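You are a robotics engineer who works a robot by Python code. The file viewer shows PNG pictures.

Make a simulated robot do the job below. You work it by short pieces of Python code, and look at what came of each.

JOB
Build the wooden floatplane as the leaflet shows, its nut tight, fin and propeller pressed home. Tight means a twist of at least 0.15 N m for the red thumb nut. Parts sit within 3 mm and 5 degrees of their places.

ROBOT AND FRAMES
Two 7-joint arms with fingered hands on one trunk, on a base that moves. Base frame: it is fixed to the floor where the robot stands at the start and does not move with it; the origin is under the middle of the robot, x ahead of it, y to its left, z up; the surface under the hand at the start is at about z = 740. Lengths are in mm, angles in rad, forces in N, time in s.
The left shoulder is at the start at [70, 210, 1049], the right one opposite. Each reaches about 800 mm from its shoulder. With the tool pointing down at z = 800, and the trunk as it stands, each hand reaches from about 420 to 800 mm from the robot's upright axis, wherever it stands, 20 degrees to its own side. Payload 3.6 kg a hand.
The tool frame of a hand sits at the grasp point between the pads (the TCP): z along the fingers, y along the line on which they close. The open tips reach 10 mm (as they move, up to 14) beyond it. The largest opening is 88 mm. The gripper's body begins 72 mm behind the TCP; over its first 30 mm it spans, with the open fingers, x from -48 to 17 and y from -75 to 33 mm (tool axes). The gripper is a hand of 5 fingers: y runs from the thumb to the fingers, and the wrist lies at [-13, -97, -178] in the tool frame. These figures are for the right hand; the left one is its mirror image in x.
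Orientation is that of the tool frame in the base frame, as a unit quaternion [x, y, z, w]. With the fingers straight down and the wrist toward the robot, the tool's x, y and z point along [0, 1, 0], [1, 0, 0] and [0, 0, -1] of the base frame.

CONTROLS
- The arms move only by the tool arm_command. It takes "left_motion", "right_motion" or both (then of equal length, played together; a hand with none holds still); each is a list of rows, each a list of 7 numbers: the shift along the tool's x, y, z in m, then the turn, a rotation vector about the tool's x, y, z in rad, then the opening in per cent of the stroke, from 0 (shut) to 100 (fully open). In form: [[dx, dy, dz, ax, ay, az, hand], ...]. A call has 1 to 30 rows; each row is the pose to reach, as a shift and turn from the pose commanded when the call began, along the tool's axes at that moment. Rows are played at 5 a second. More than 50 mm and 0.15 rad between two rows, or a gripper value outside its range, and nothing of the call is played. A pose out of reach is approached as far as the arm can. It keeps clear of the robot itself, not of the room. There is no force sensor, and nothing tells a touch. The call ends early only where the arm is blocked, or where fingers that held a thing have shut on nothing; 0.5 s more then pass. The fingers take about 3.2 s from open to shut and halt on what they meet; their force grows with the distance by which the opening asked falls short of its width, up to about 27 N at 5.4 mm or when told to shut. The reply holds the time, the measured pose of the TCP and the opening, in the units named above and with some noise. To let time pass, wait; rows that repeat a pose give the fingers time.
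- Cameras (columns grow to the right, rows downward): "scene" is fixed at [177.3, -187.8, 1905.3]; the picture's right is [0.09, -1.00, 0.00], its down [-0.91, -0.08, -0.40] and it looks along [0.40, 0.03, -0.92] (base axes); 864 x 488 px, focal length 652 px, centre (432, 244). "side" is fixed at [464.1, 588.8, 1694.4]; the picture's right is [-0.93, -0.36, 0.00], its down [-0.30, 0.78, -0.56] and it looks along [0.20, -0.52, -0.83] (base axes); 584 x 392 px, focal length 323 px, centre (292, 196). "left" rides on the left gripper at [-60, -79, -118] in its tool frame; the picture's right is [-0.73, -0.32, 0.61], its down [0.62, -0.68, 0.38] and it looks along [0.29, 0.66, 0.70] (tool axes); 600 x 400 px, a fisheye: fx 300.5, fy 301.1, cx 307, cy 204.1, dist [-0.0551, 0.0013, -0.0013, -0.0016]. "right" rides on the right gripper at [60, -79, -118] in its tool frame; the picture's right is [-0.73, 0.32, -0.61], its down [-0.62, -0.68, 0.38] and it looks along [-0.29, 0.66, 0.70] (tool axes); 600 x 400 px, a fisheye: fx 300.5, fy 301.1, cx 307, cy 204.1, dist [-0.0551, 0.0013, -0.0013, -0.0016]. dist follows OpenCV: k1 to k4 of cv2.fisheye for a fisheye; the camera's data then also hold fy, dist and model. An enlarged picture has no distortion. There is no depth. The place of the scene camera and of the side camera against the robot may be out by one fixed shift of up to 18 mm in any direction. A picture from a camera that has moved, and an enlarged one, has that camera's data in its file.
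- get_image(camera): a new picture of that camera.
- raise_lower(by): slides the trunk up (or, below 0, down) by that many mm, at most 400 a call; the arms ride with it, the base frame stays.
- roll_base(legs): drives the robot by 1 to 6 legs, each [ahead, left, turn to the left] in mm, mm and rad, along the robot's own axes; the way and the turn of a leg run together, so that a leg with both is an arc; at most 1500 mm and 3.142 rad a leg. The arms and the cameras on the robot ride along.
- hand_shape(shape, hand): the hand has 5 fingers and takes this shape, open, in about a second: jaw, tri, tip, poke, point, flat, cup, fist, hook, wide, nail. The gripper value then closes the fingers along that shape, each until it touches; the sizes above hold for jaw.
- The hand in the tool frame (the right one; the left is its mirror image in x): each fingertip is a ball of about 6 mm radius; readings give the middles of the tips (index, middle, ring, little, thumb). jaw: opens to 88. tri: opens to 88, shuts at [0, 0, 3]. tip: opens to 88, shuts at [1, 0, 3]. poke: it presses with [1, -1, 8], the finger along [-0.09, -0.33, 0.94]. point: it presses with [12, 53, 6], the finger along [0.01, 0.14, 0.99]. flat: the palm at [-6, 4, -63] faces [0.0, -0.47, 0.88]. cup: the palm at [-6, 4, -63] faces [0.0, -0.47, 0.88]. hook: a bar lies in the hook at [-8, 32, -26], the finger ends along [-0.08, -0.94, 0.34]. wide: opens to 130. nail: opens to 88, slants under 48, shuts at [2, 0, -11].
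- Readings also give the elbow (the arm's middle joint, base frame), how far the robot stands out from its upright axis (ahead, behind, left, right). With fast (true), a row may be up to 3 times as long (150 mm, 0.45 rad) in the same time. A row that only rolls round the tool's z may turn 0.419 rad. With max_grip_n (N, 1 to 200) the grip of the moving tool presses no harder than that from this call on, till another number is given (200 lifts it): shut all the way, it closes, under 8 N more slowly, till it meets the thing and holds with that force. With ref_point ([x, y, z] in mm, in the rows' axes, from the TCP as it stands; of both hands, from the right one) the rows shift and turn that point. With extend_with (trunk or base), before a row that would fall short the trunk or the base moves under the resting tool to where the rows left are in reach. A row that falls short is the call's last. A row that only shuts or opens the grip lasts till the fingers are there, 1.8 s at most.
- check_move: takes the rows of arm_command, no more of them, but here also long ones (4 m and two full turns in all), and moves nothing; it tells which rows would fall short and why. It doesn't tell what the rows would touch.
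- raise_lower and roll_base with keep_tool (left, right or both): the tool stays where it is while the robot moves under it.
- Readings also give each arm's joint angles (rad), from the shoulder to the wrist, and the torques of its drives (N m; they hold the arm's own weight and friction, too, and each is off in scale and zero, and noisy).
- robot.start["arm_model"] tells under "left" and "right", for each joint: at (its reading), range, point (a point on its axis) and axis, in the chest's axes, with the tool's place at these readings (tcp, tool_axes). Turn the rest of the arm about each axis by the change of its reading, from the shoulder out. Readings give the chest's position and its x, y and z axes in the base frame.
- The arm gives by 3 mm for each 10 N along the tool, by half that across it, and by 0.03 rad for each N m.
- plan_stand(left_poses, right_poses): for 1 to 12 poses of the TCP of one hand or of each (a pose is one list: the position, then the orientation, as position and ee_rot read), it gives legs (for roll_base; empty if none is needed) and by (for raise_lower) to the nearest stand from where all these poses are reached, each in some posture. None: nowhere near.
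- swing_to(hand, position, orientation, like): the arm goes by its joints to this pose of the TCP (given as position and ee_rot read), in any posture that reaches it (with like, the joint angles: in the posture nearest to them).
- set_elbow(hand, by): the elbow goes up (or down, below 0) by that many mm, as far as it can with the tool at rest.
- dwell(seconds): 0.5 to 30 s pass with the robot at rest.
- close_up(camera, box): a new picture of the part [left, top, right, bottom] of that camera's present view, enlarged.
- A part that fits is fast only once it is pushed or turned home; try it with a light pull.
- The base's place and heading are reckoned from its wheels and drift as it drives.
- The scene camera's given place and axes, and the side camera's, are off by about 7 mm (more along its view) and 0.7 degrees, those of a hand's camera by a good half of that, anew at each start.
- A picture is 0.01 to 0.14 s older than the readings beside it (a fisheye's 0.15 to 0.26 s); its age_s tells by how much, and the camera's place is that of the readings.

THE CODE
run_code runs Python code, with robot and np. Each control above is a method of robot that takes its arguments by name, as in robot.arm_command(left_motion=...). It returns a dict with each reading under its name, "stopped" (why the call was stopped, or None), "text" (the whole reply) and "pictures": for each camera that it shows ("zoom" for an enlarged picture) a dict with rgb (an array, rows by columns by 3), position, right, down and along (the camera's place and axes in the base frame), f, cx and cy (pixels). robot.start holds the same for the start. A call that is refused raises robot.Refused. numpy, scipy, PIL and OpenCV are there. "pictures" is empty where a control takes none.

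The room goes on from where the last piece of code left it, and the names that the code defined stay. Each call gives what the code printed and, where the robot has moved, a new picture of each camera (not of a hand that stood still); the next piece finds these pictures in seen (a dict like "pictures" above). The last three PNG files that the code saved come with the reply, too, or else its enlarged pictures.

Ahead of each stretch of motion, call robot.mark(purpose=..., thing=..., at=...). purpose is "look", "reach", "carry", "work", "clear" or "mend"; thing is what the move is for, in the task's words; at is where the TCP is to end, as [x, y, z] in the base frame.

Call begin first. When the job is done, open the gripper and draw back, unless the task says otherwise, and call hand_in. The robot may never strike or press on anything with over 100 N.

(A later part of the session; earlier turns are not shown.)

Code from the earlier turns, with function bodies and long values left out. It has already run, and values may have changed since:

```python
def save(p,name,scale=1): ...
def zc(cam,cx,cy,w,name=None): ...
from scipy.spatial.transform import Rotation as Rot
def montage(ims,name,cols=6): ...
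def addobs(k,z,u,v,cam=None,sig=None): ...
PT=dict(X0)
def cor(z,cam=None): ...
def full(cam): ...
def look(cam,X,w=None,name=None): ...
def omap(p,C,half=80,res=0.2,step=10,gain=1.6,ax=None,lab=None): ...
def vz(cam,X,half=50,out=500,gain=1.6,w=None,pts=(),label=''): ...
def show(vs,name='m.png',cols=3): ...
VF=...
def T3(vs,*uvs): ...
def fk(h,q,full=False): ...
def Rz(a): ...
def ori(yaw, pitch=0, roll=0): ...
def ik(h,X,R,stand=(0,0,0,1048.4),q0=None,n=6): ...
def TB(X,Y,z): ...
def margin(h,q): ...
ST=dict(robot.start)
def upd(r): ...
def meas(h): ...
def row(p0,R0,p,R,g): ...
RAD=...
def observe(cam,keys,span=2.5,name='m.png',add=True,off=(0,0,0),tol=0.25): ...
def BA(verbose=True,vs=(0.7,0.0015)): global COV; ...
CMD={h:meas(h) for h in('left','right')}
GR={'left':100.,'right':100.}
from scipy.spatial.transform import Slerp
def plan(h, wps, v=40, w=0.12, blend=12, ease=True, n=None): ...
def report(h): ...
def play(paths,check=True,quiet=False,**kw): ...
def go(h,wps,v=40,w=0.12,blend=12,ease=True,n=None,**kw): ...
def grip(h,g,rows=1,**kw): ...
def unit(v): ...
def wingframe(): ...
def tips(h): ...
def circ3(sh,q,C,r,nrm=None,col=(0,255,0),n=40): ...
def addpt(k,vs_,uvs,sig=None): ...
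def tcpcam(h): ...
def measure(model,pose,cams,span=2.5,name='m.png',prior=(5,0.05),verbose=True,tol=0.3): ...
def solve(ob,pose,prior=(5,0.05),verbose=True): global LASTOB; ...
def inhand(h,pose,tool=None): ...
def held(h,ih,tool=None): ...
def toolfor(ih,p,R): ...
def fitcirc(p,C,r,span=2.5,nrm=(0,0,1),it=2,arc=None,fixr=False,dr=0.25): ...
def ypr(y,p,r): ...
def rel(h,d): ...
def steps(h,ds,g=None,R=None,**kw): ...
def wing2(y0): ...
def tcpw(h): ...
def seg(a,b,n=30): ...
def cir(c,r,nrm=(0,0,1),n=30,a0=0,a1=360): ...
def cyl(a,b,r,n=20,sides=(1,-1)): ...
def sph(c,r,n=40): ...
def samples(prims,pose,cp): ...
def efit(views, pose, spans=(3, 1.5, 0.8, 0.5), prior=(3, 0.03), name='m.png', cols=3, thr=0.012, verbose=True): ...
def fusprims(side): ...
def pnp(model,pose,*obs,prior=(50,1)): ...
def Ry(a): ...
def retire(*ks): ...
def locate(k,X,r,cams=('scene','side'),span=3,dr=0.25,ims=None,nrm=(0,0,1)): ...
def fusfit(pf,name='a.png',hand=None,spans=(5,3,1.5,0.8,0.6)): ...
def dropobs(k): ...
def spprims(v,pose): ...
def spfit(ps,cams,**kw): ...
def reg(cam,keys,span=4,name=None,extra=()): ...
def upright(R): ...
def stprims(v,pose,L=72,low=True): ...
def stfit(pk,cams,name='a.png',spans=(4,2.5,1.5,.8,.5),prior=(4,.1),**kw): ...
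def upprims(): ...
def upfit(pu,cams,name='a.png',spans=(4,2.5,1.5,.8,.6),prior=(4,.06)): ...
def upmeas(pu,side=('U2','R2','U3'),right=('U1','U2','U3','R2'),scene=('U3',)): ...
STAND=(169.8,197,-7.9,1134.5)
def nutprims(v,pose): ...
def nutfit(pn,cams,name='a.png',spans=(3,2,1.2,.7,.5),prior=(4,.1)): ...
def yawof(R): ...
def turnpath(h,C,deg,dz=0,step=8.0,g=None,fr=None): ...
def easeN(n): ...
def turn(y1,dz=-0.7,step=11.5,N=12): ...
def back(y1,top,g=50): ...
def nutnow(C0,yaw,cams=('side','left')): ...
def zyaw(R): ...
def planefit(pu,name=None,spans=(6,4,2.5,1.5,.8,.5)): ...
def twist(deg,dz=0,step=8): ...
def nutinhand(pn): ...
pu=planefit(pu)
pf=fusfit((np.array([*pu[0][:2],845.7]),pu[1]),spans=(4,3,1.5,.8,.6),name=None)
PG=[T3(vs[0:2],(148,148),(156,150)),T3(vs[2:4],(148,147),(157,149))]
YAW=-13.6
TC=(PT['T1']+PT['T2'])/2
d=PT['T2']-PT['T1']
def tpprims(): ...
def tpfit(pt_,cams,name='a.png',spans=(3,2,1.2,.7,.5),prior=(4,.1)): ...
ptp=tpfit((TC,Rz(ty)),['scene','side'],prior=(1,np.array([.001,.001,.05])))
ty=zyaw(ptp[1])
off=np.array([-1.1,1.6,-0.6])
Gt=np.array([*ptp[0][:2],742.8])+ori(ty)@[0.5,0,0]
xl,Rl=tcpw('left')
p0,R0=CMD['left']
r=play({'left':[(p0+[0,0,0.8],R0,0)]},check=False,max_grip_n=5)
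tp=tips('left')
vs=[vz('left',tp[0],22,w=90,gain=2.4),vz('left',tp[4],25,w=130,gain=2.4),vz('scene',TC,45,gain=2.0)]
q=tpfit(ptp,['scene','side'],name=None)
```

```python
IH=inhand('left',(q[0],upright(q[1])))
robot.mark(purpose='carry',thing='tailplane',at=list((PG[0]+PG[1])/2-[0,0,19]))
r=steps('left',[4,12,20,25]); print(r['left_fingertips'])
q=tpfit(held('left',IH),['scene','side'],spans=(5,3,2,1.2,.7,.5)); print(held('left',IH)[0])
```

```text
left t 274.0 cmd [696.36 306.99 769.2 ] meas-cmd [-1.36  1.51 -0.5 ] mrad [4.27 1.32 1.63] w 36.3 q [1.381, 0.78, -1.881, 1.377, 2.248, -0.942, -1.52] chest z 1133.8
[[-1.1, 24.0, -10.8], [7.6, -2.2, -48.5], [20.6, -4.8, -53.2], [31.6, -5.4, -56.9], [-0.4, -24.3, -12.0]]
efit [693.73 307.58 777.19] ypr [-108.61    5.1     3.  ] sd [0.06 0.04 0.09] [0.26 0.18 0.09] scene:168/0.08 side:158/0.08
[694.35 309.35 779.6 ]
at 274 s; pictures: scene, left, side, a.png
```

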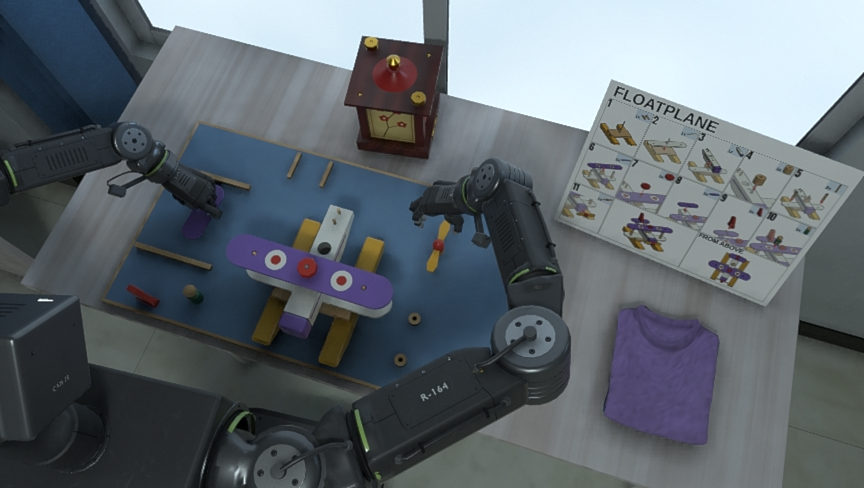

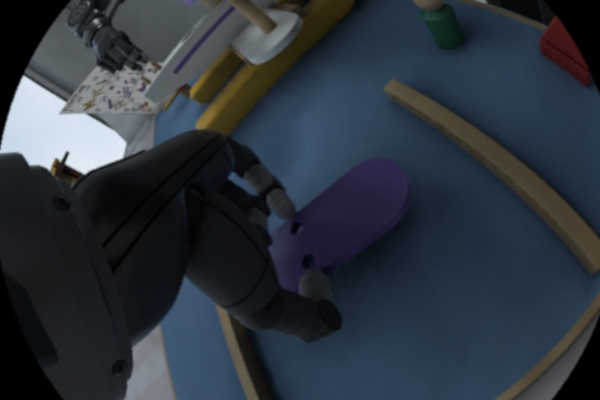

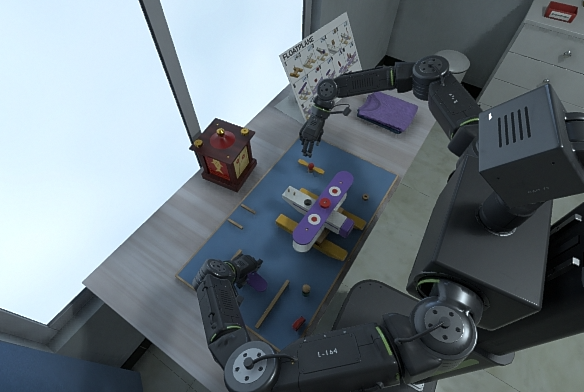

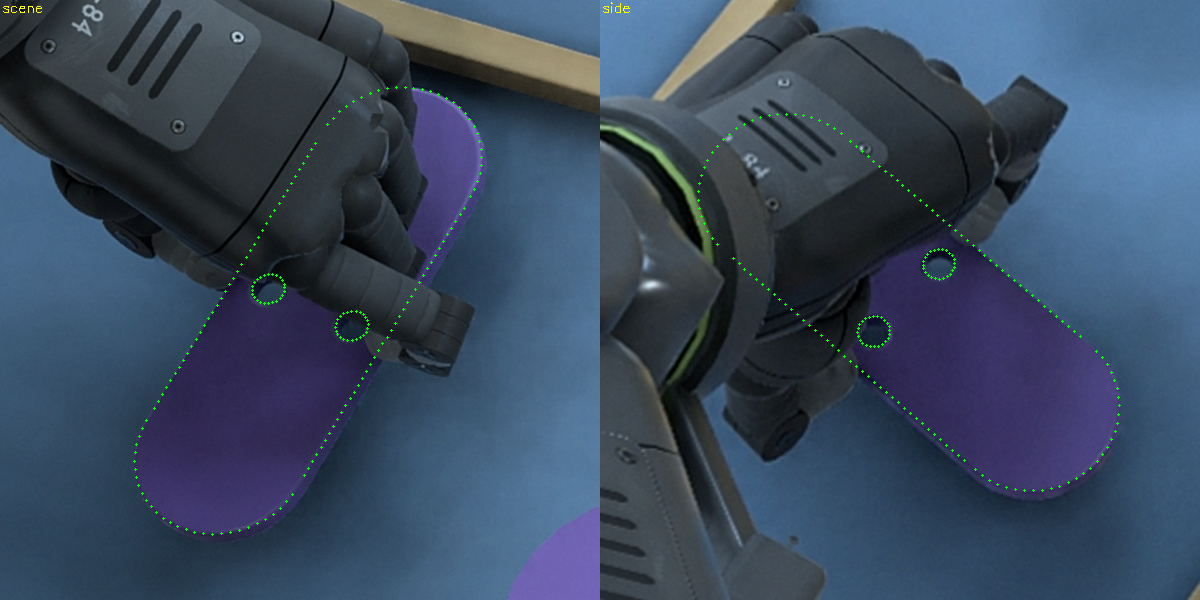

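```python
IH=inhand('left',q); PGC=(PG[0]+PG[1])/2
pt,Rt=toolfor(IH,PGC+Rz(YAW)@[2,8,6+16],Rz(YAW))
r=go('left',[([705,280,835],),([712,170,885],Rz(-35)@Rt),(pt+[10,30,6],Rt),(pt,)],v=26,w=0.10,blend=18)
q=tpfit(held('left',IH),['scene','side'],spans=(6,4,3,2,1.2,.7,.5)); print(held('left',IH)[0]); print(r['left_fingertips'])
q2=tpfit(q,['left'],name='b.png')
```

```text
left t 279.1 cmd [672.37  41.06 875.78] meas-cmd [-2.27  1.54  1.12] mrad [-1.43 -0.94  0.25] w 34.0 q [1.625, 0.14, -1.911, 1.74, 0.782, -1.232, 1.785] chest z 1134.4
efit [668.81  40.68 886.18] ypr [-16.51   5.04   3.63] sd [0.09 0.09 0.19] [0.23 0.35 0.17] scene:130/0.17 side:118/0.16
[671.41  38.97 883.89]
[[-1.2, 23.4, -11.1], [7.6, -2.2, -48.5], [21.0, -5.5, -53.8], [31.0, -4.6, -58.5], [-1.0, -25.3, -11.3]]
efit [672.2   42.54 882.69] ypr [-9.55  1.27  7.1 ] sd [0.65 0.25 0.68] [0.43 0.56 0.45] left:105/0.15
at 279 s; pictures: scene, left, side, a.png, b.png
```

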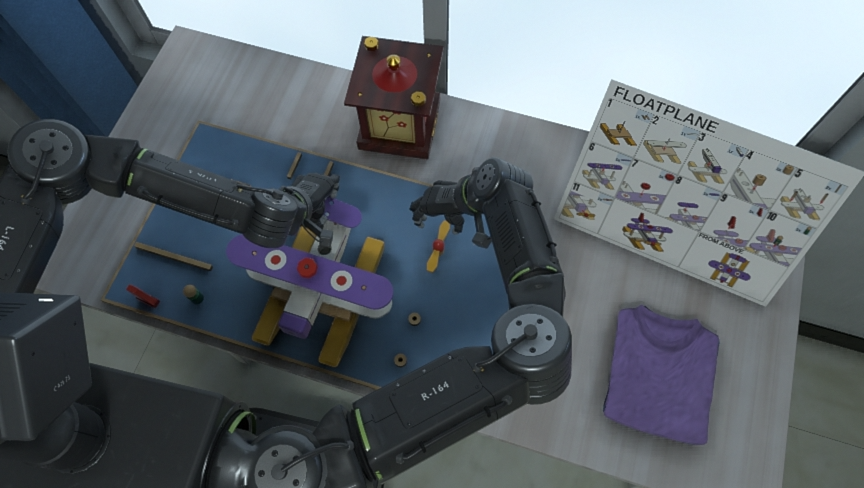

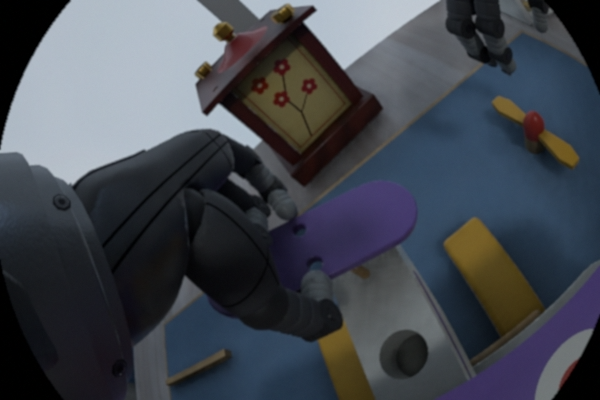

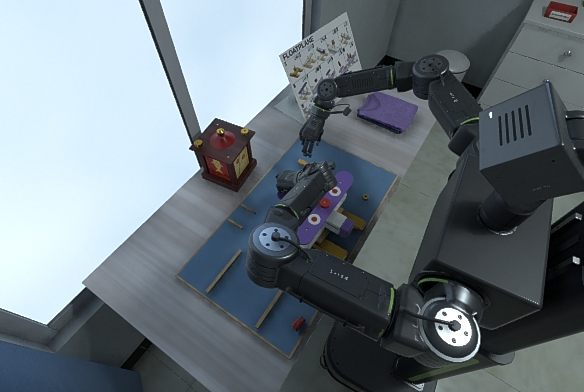

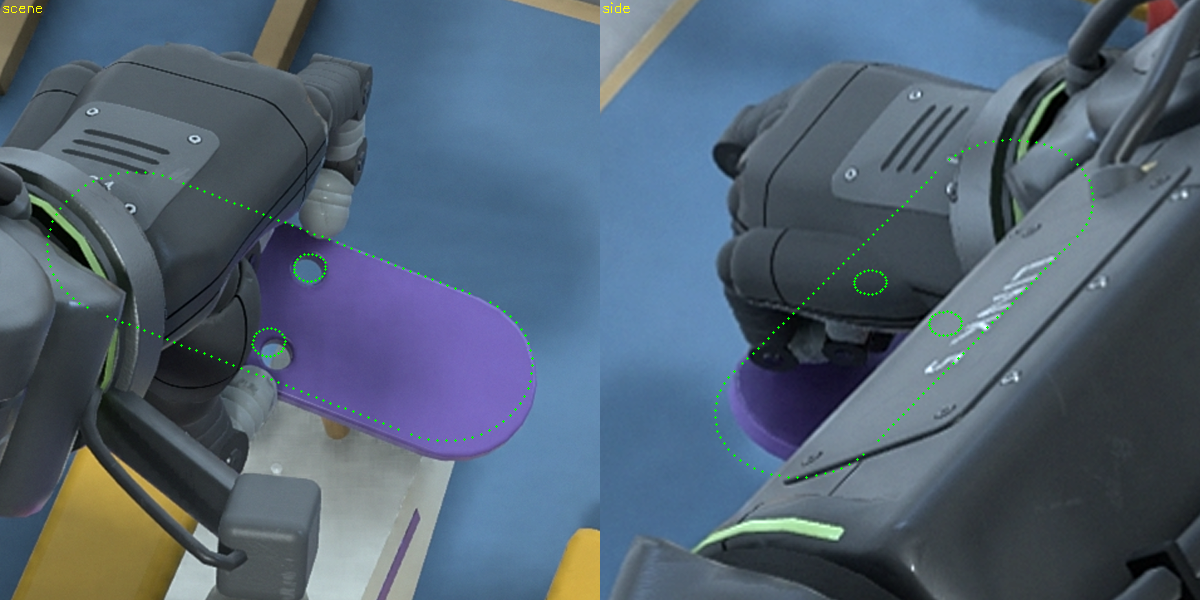

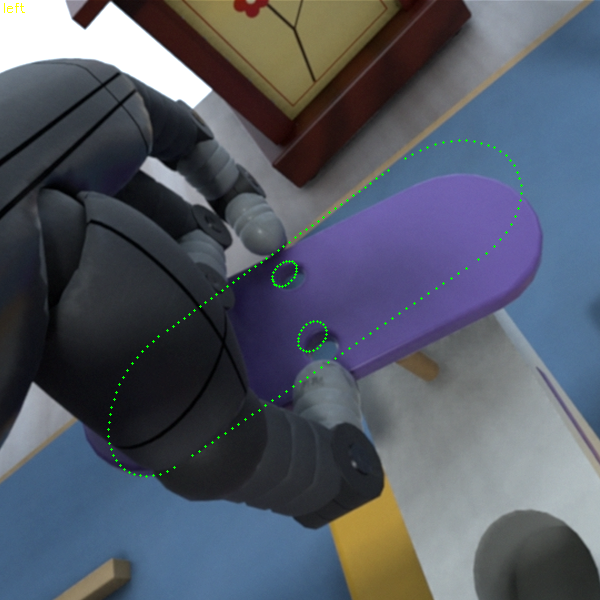

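```python
PT['PG0'],PT['PG1']=PG
PT['SK1']=PT['K1']-[0,0,78.5];PT['SK2']=PT['K2']-[0,0,78.5];RAD['SK1']=RAD['SK2']=4.5
for k in('SK1','SK2'): PT[k]=locate(k,PT[k],4.5,cams=('scene','right'))[0] if 0 else fitcirc(look('scene',PT[k]),PT[k],4.5)[0]
reg('right',['Fc3','SK1','SK2','R1b'],name='c.png')
V=[vz(c,q[0],70,600,w={'left':260,'right':170}.get(c)) for c in('scene','left','right')]; show(V,'a.png')
```

```text
reg right [-0.67  0.96 -1.22 -0.59 -0.84 -0.89] Fc3:0.03 SK1:0.11 SK2:0.05
at 279 s; pictures: c.png, a.png
```

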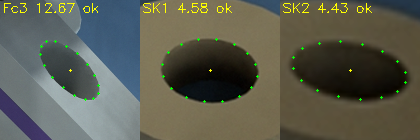

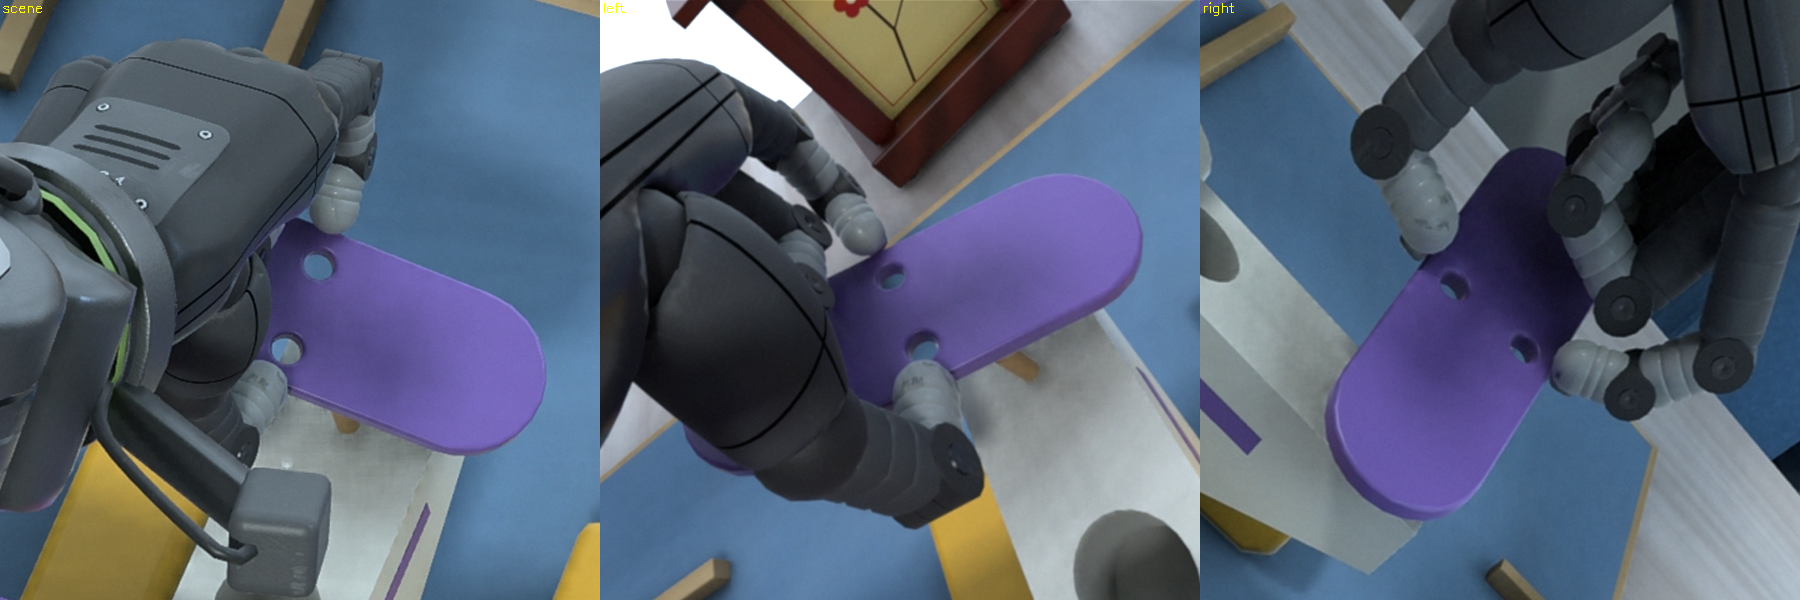

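```python
a=T3(V,(287,349),(323,346),(254,285)); b=T3(V,(319,264),(291,276),(323,348)); d=b-a; print(np.linalg.norm(d))
for ro in(6,10,14):
    g=((a+b)/2,ypr(np.degrees(np.arctan2(d[1],d[0])),-np.degrees(np.arcsin(d[2]/22)),ro))
    q=efit([(v,tpprims()) for v in V],g,name='a.png',spans=(5,3,2,1.2,.8),prior=(2,.15),cols=3)
```

```text
[659.19  43.79 880.15] [0.62 0.58 0.24]
[680.6   39.13 882.33] [0.64 0.65 0.09]
22.022746707195378
efit [670.22  41.98 878.27] ypr [-17.3  -17.86  12.13] sd [0.1  0.11 0.13] [0.19 0.46 0.12] scene:169/0.22 left:143/0.29 right:132/0.36
efit [669.86  41.01 881.04] ypr [-12.48  -5.74  19.58] sd [0.08 0.12 0.1 ] [0.13 0.29 0.12] scene:171/0.20 left:144/0.27 right:173/0.20
efit [670.32  41.95 880.79] ypr [-12.27  -6.15  19.97] sd [0.07 0.09 0.08] [0.11 0.27 0.11] scene:157/0.25 left:175/0.14 right:175/0.26
at 279 s; pictures: a.png
```

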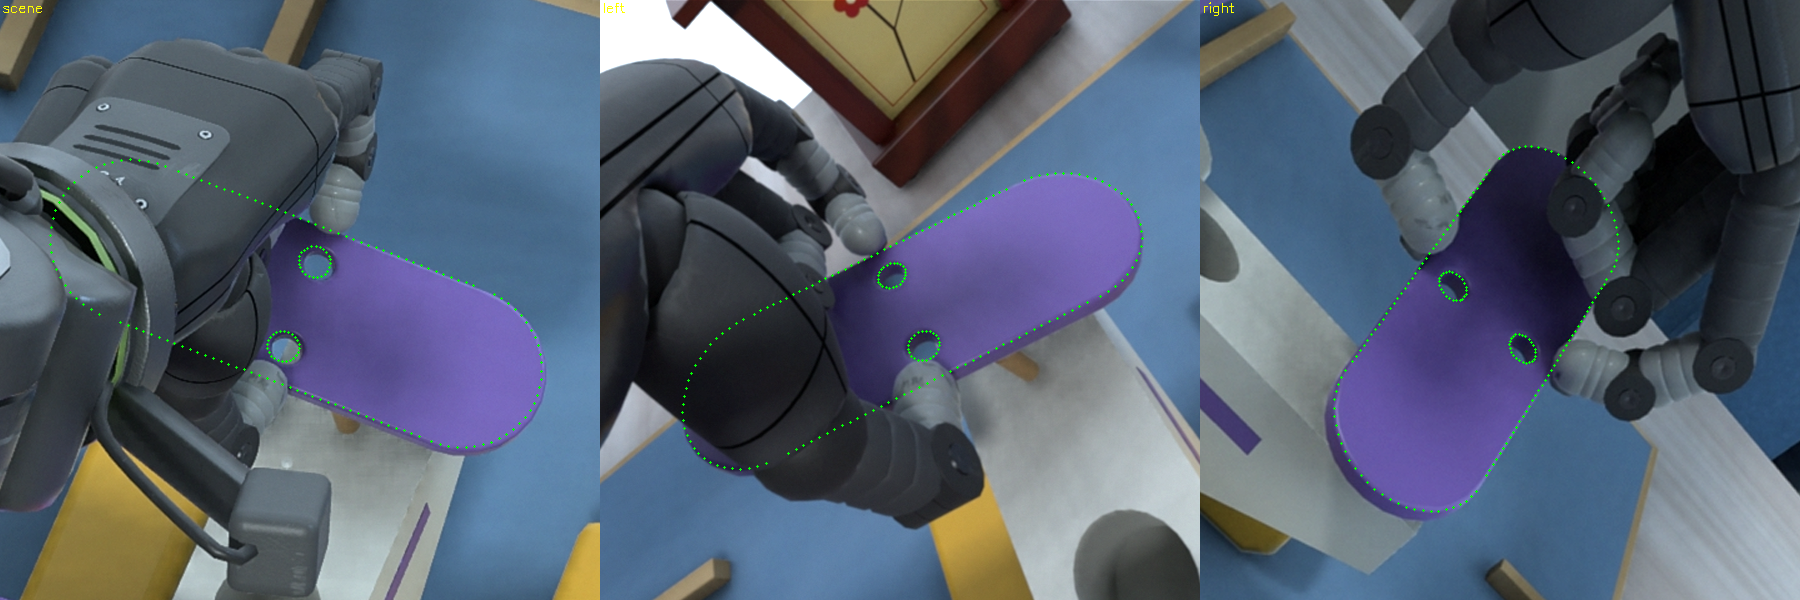

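```python
tp=tips('left'); print((tp-q[0])@q[1]); print(-CMD['left'][1][:,2]*57.3)
vs=[vz('right',tp[0],18,500,w=60,gain=2.4),vz('right',tp[4],18,500,w=60,gain=2.4),vz('left',tp[0],18,500,w=80,gain=2.4),vz('left',tp[4],18,500,w=100,gain=2.4),vz('scene',tp[0],18,500,gain=2.0),vz('scene',tp[4],18,500,gain=2.0)]; show(vs)
```

```text
[[ 22.8    1.91   6.67]
 [ -1.94  25.34  37.83]
 [ -4.89  39.82  37.46]
 [ -3.71  50.84  37.84]
 [-25.88   3.39   7.21]]
[-4.25  4.1  56.99]
at 279 s; pictures: m.png
```

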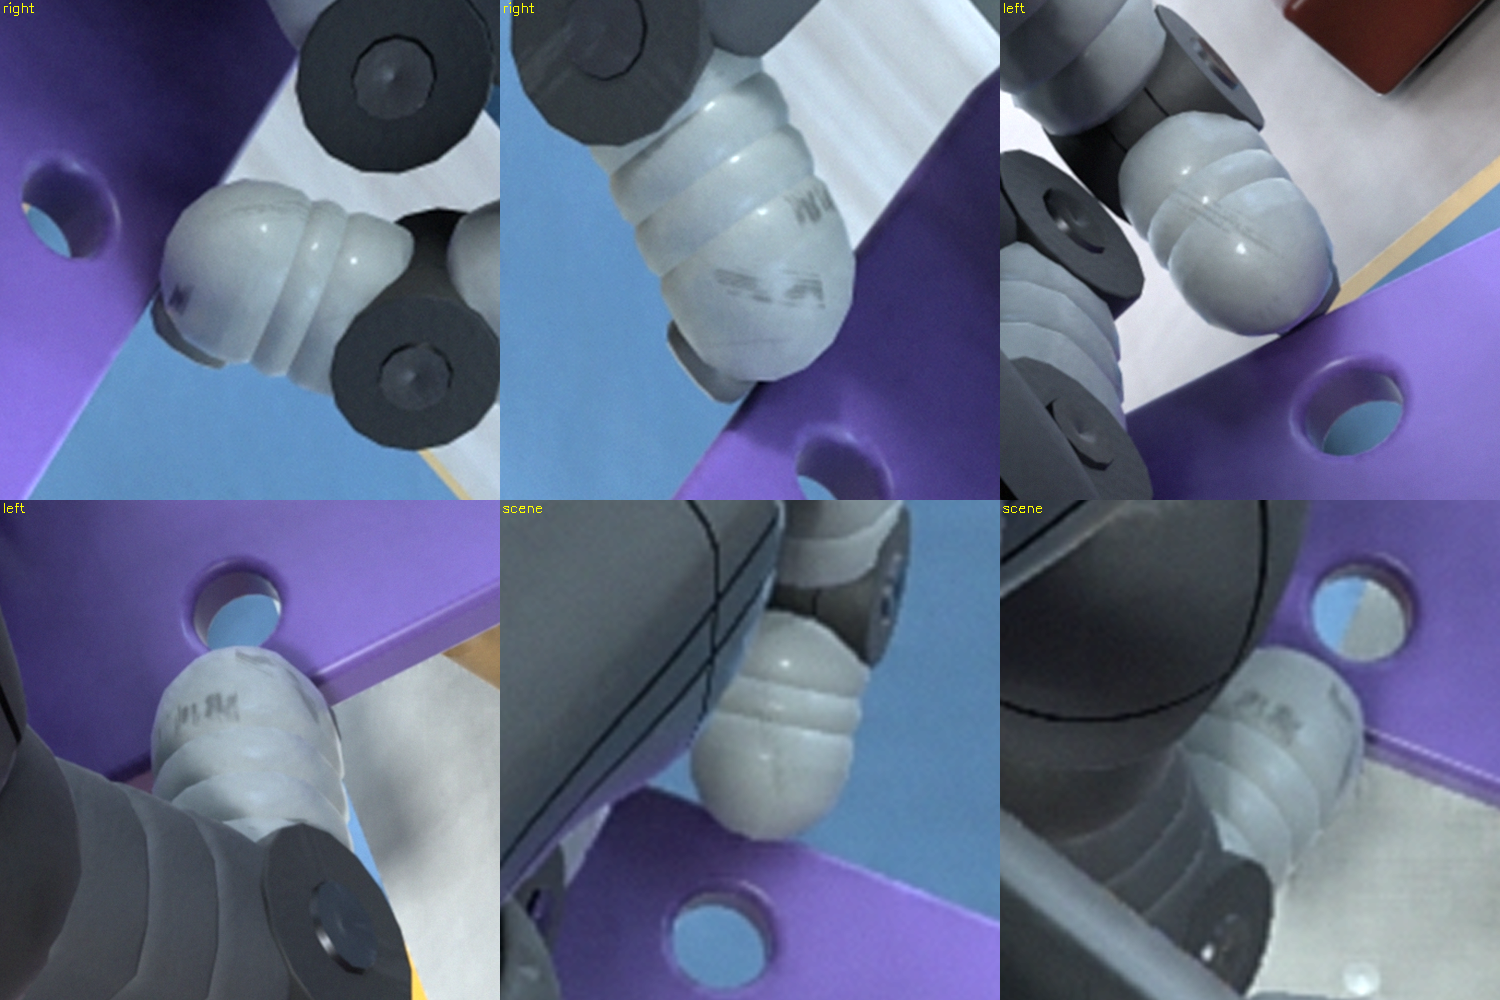

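```python
reg('left',['Fc3','SK1','R1b']); reg('right',['Fc3','SK1','SK2'])
q1=tpfit(q,['scene','right'],spans=(2,1.2,.7,.5),name=None); q2=tpfit(q,['scene','left'],spans=(2,1.2,.7,.5),name=None); q=tpfit(q,['scene','left','right'],spans=(2,1.2,.7,.5),name=None)
IH=inhand('left',q); Rg=ypr(YAW,-1,2); pt,Rt=toolfor(IH,PGC+[0,0,0]+Rg@[0,0,6],Rg)
S=Slerp([0,1],Rot.from_matrix([q[1],Rg])); b0=q[0]+q[1]@[0,0,-6]; rows=[]
for s,z in((.2,12),(.55,10),(.87,7),(1,4),(1,1.5),(1,-1),(1,-3.2)):
    R_=S(s).as_matrix(); b_=b0+(PGC-b0)*s; b_[2]=PGC[2]+z; rows.append((*toolfor(IH,b_+R_@[0,0,6],R_),0))
print(robot.check_move(left_motion=[row(*CMD['left'],*x) for x in rows])['text'])
print(ik('left',rows[-1][0],rows[-1][1],STAND,q0=ST['left_joint angles'],n=1), b0-PGC)
```

```text
reg left [ 0.2  -1.59 -1.27 -2.34 -1.37 -1.54] Fc3:0.15 R1b:0.27
reg right [-0.63  0.97 -1.22 -0.66 -0.9  -0.76] Fc3:0.03 SK1:0.11 SK2:0.05
efit [669.73  40.52 881.41] ypr [-12.55  -5.21  19.68] sd [0.06 0.1  0.09] [0.13 0.35 0.14] scene:162/0.12 right:163/0.12
efit [668.47  40.4  883.75] ypr [-12.06  -4.86  19.  ] sd [0.12 0.09 0.17] [0.22 0.29 0.17] scene:167/0.15 left:159/0.09
efit [669.73  40.77 881.84] ypr [-13.06  -6.51  19.48] sd [0.05 0.07 0.09] [0.14 0.28 0.11] scene:154/0.14 left:157/0.25 right:158/0.15
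every row is in reach
left fingertips at the last pose, as now bent (base frame): [[691.0, 28.0, 869.0], [672.0, 54.0, 901.0], [673.0, 70.0, 902.0], [675.0, 80.0, 902.0], [644.0, 40.0, 870.0]]
(np.float64(0.0011503623802186153), array([ 1.39,  0.28, -1.73,  1.71,  0.71, -1.01,  1.72]), array([ 567.87,  412.69, 1077.71])) [ 3.22 10.91 14.33]
at 279 s; pictures: scene, side, 1442_zoom.png, 1444_zoom.png, 1446_zoom.png
```

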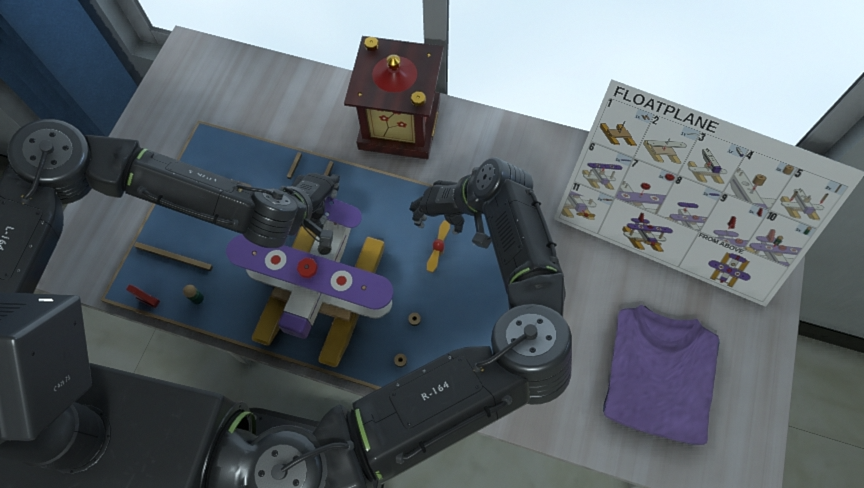

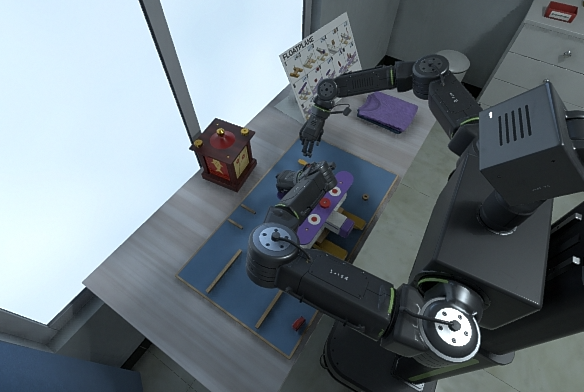

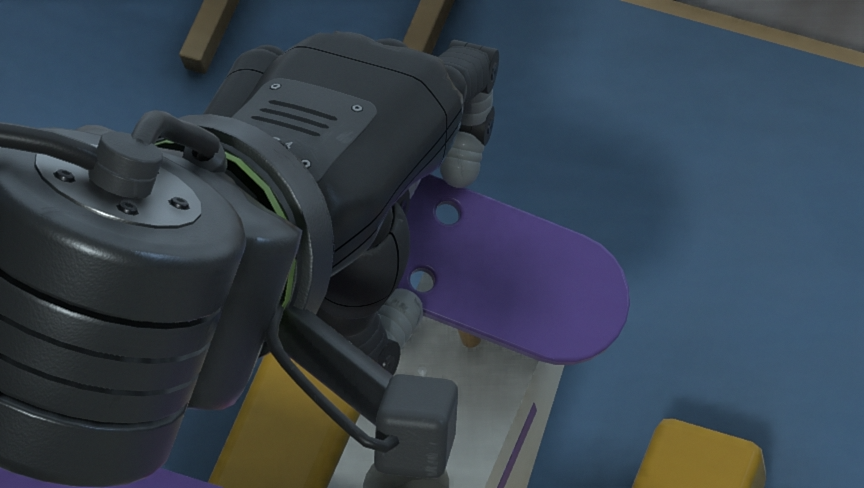

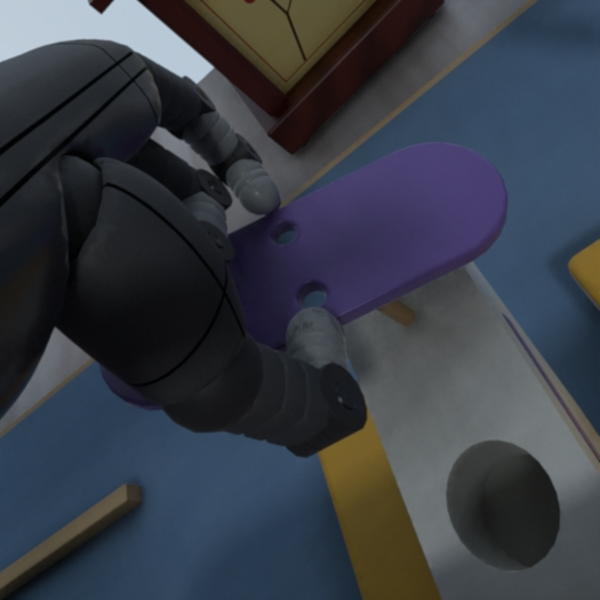

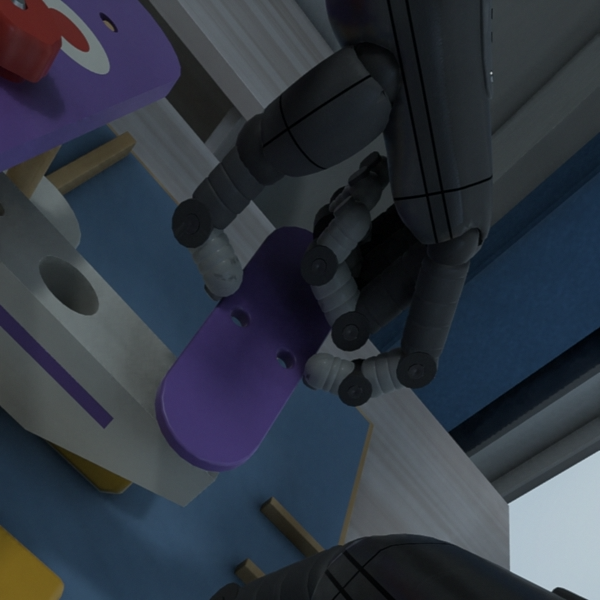

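```python
q=q1; IH=inhand('left',q); S=Slerp([0,1],Rot.from_matrix([q[1],Rg])); b0=q[0]+q[1]@[0,0,-6]; rows=[]
for s,z in((.2,12),(.55,10),(.87,7),(1,4.5),(1,2.5),(1,0.5),(1,-1.5),(1,-3.2)):
    R_=S(s).as_matrix(); b_=b0+(PGC-b0)*s; b_[2]=PGC[2]+z; rows.append((*toolfor(IH,b_+R_@[0,0,6],R_),0))
r=play({'left':rows},check=False); print(r['left_fingertips'])
reg('right',['Fc3','SK1','SK2'])
q=tpfit(held('left',IH),['scene','right'],spans=(4,3,2,1.2,.7,.5)); print(q[0]+q[1]@[0,0,-6]-PGC)
```

```text
left t 282.1 cmd [669.24  30.3  858.83] meas-cmd [-1.44 -0.2   0.77] mrad [-0.73  1.5  -0.16] w 34.0 q [1.497, 0.281, -1.848, 1.758, 0.689, -0.956, 1.852] chest z 1134.4
[[-1.2, 23.4, -11.1], [7.6, -2.2, -48.5], [21.0, -5.5, -53.8], [31.0, -4.6, -58.5], [-1.0, -25.3, -11.3]]
reg right [-0.57 -0.32  0.3  -0.01  0.13  0.38] Fc3:0.02 SK1:0.07 SK2:0.08
efit [667.01  31.4  864.69] ypr [-13.24  -1.45   2.59] sd [0.06 0.08 0.1 ] [0.11 0.28 0.1 ] scene:169/0.07 right:175/0.15
[-0.37 -0.03 -3.19]
at 282 s; pictures: scene, left, side, a.png
```

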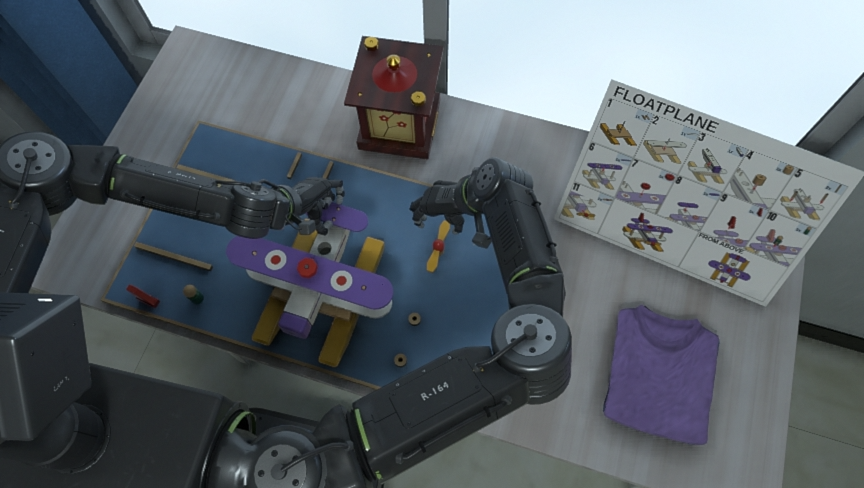

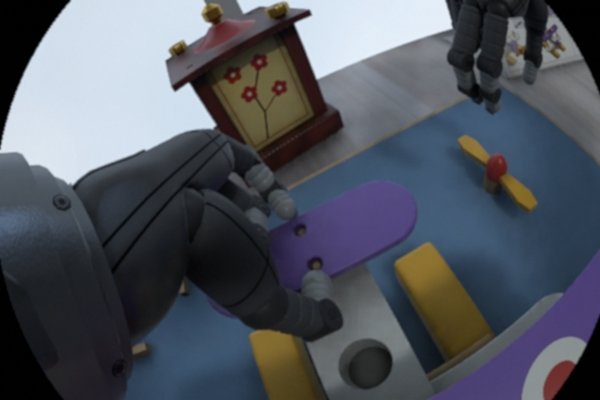

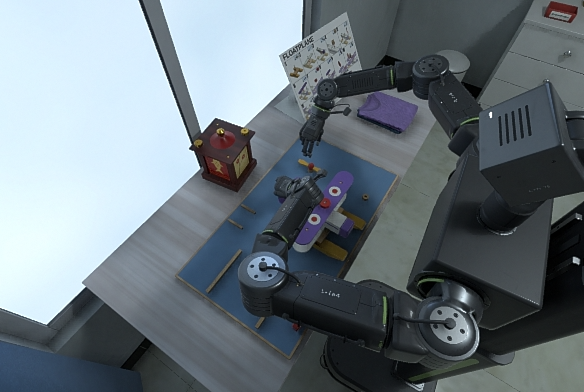

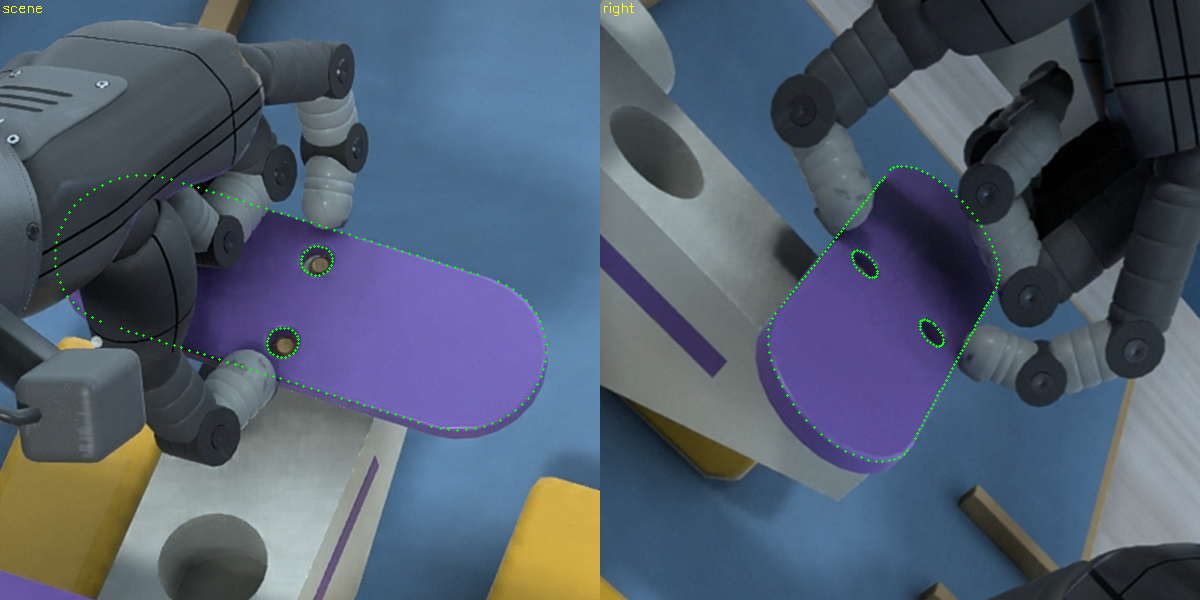

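```python
r=steps('left',[[0.2,0,z] for z in(-3,-7,-10.5,-12.4)],check=False)
robot.mark(purpose='clear',thing='tailplane',at=list(rel('left',[0,10,60])))
r=grip('left',56); print(r['left_fingertips'])
q=tpfit((PGC-[0,0,9.7],Rz(YAW)),['scene','right'],spans=(2,1.2,.7,.5),name=None); print(q[0]-PGC)
FC=np.array([515.,378,775]); VF2=[vz(c,FC,40,700) for c in('scene','side')]; VFo=[cor(v['raw'],v['cam']) for v in VF[:3]]
fin=[T3(VFo,*u) for u in [((320,340),None,(351,296)),((341,262),(256,205),(320,217)),((303,322),(309,250),(335,281)),((155,252),(196,391),(166,311)),((75,183),(182,360),(79,289)),((104,141),(141,327),(72,240))]]
show(VF2); lf=zc('scene',730,222,144); save(np.clip(lf['rgb'][150:330,330:780]*1.8,0,255).astype(np.uint8),'b.png',3)
```

```text
left t 283.3 cmd [669.44  30.3  846.43] meas-cmd [-1.64 -0.1   2.37] mrad [-0.73  1.5  -0.16] w 34.0 q [1.47, 0.274, -1.855, 1.738, 0.66, -0.948, 1.857] chest z 1134.4
left t 284.9 cmd [669.44  30.3  846.43] meas-cmd [-1.64 -0.1   2.47] mrad [-0.73  1.5  -0.16] w 49.7 q [1.47, 0.274, -1.855, 1.738, 0.661, -0.948, 1.857] chest z 1134.4
[[-0.9, 30.3, -10.0], [7.3, -2.7, -39.6], [20.8, -6.1, -46.2], [30.7, -7.7, -52.8], [0.4, -30.8, -9.9]]
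efit [666.75  30.6  852.01] ypr [-13.59  -0.43   0.07] sd [0.06 0.09 0.11] [0.12 0.27 0.1 ] scene:165/0.08 right:178/0.11
[-0.84 -1.06 -9.88]
[501.12 362.96 751.44] [0.32 0.32]
[516.07 357.92 760.85] [0.42 0.57 0.72]
[502.09 362.82 761.11] [0.38 0.95 1.31]
[515.56 399.77 761.91] [0.57 0.86 1.42]
[518.16 402.44 799.02] [0.27 0.54 0.68]
[528.45 399.09 797.96] [0.16 0.34 0.48]
at 285 s; pictures: scene, left, side, m.png, b.png
```

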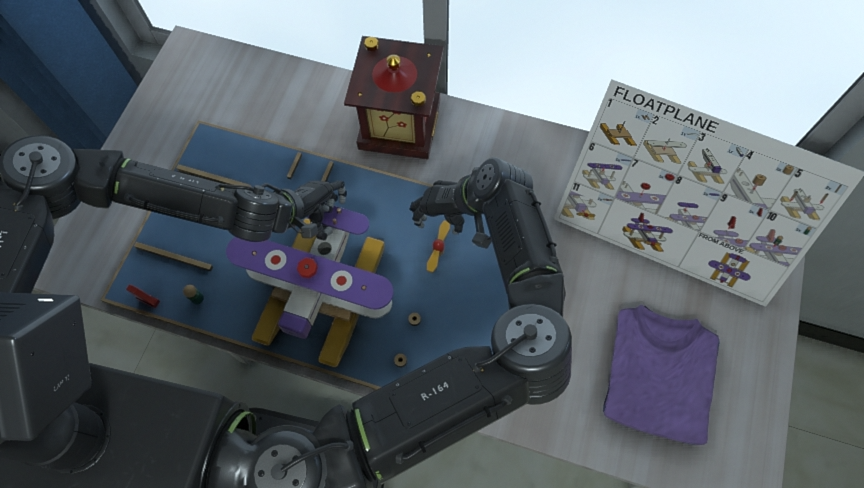

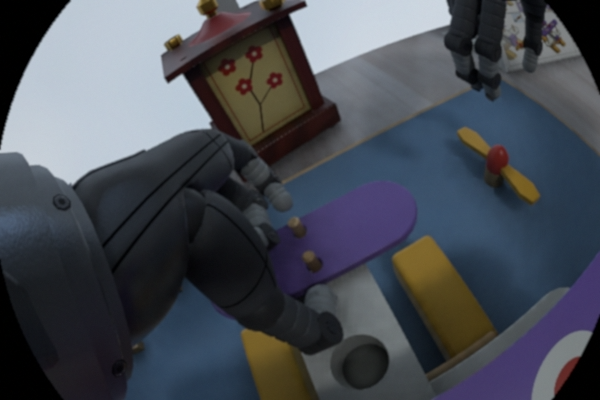

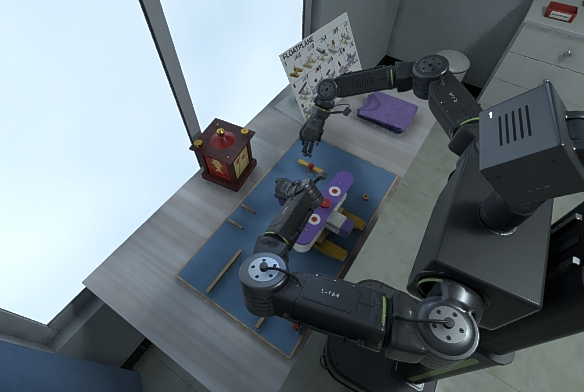

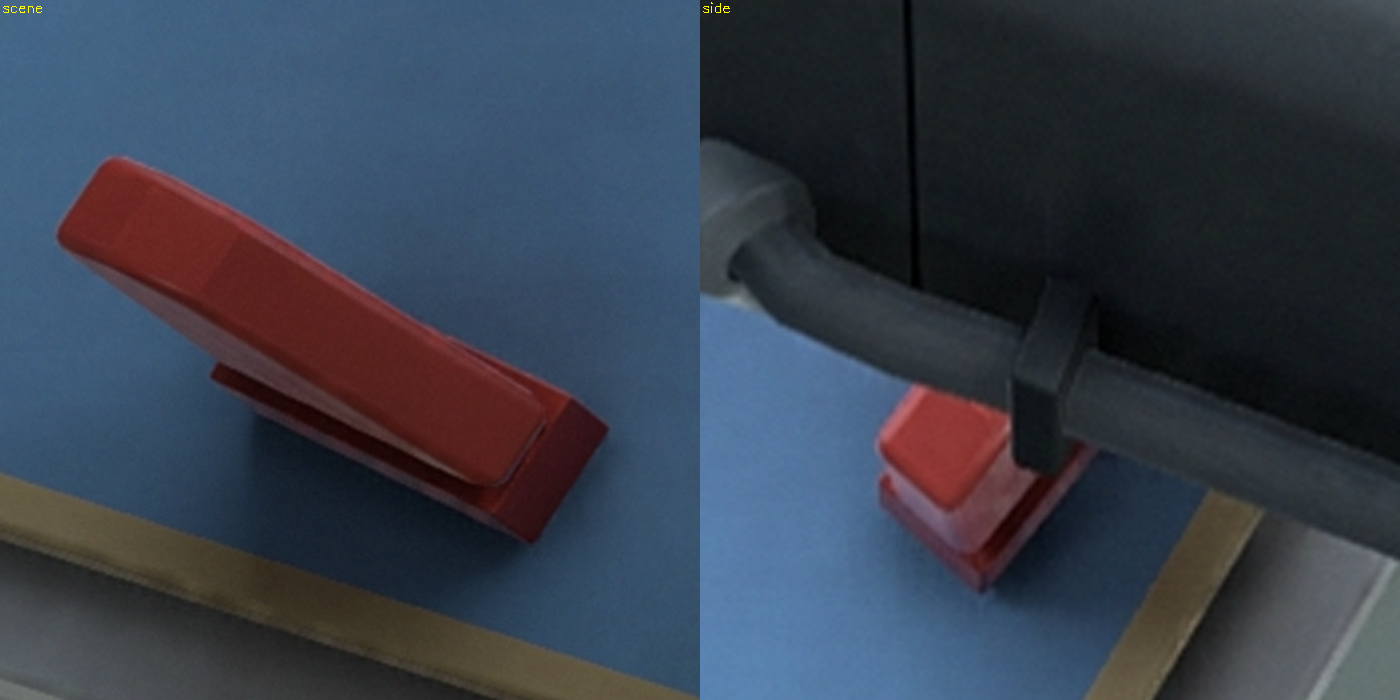

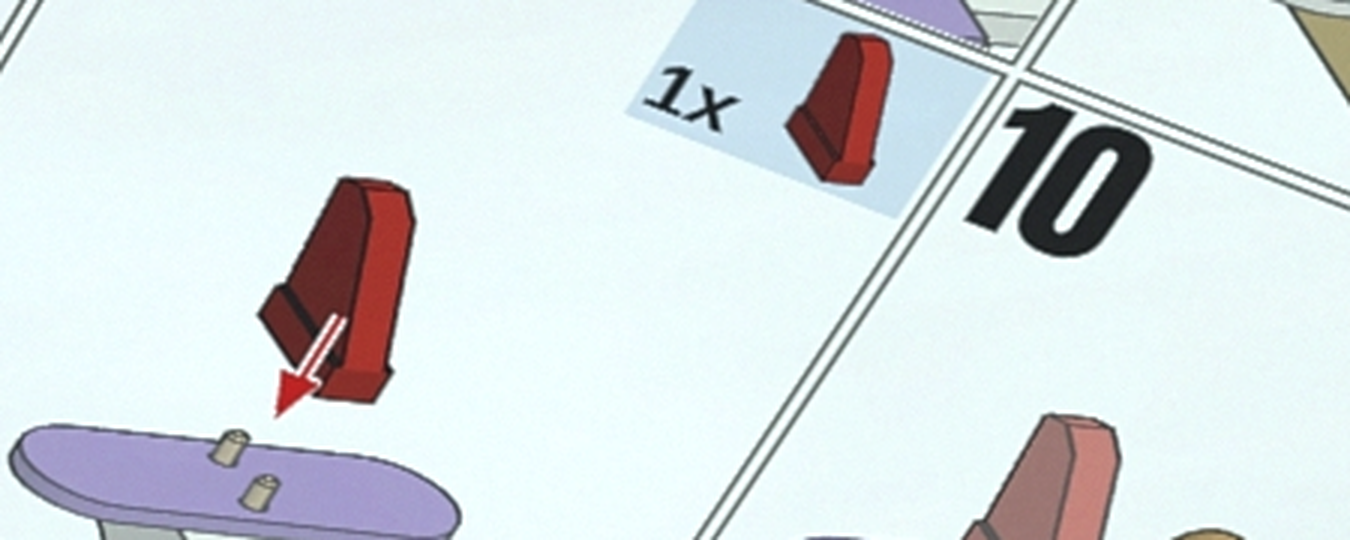

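```python
import inspect
from PIL import Image
a=robot.get_image(camera='scene')['pictures']['scene']['rgb']; b=robot.get_image(camera='side')['pictures']['side']['rgb']
c=robot.get_image(camera='left')['pictures']['left']['rgb']; d=robot.get_image(camera='right')['pictures']['right']['rgb']
Image.fromarray(a).resize((1296,732)).save('a.png'); Image.fromarray(b).resize((1168,784)).save('b.png'); Image.fromarray(np.hstack([c,d])).save('c.png')
print(ST['text'])
```

```text
clock: 284.9
left_position: [667.8, 30.2, 848.9]
left_ee_rot: [0.779, 0.601, -0.137, 0.118]
left_width: 49.7
left_shape: nail
left_fingertips: [[-0.9, 30.3, -10.0], [7.3, -2.7, -39.6], [20.8, -6.1, -46.2], [30.7, -7.7, -52.8], [0.4, -30.8, -9.9]]
left_joint angles: [1.47, 0.274, -1.855, 1.738, 0.661, -0.948, 1.857]
left_joint torques: [14.61, -0.3, 6.15, 1.39, -0.48, 0.18, 0.04]
left_elbow: [575.8, 410.1, 1095.1]
right_position: [659.5, -152.7, 868.7]
right_ee_rot: [0.113, 0.994, -0.001, -0.003]
right_width: 48.0
right_shape: tri
right_fingertips: [[7.0, 30.2, 2.9], [-6.6, 30.1, 3.3], [-20.3, -6.0, -47.3], [-31.1, -6.7, -52.2], [0.0, -31.2, 1.9]]
right_joint angles: [1.634, 0.984, -1.951, 1.391, 2.335, -1.042, -1.384]
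right_joint torques: [12.36, -0.54, 5.83, 0.01, 0.38, 0.04, 0.03]
right_elbow: [369.0, -286.4, 1135.0]
left joints allow a turn about the tool's z of: [2.443, -1.92]
trunk travel left (down, up): [-670.0, 270.0]
robot x, y, heading: [169.9, 199.1, -0.138]
stands out: [584.0, 267.0, 327.0, 521.0]
chest position: [177.0, 194.4, 1134.4]
chest axes: [[0.9903, -0.1392, -0.0032], [0.1392, 0.9903, 0.0012], [0.003, -0.0017, 1.0]]
at 285 s; pictures: a.png, b.png, c.png
```

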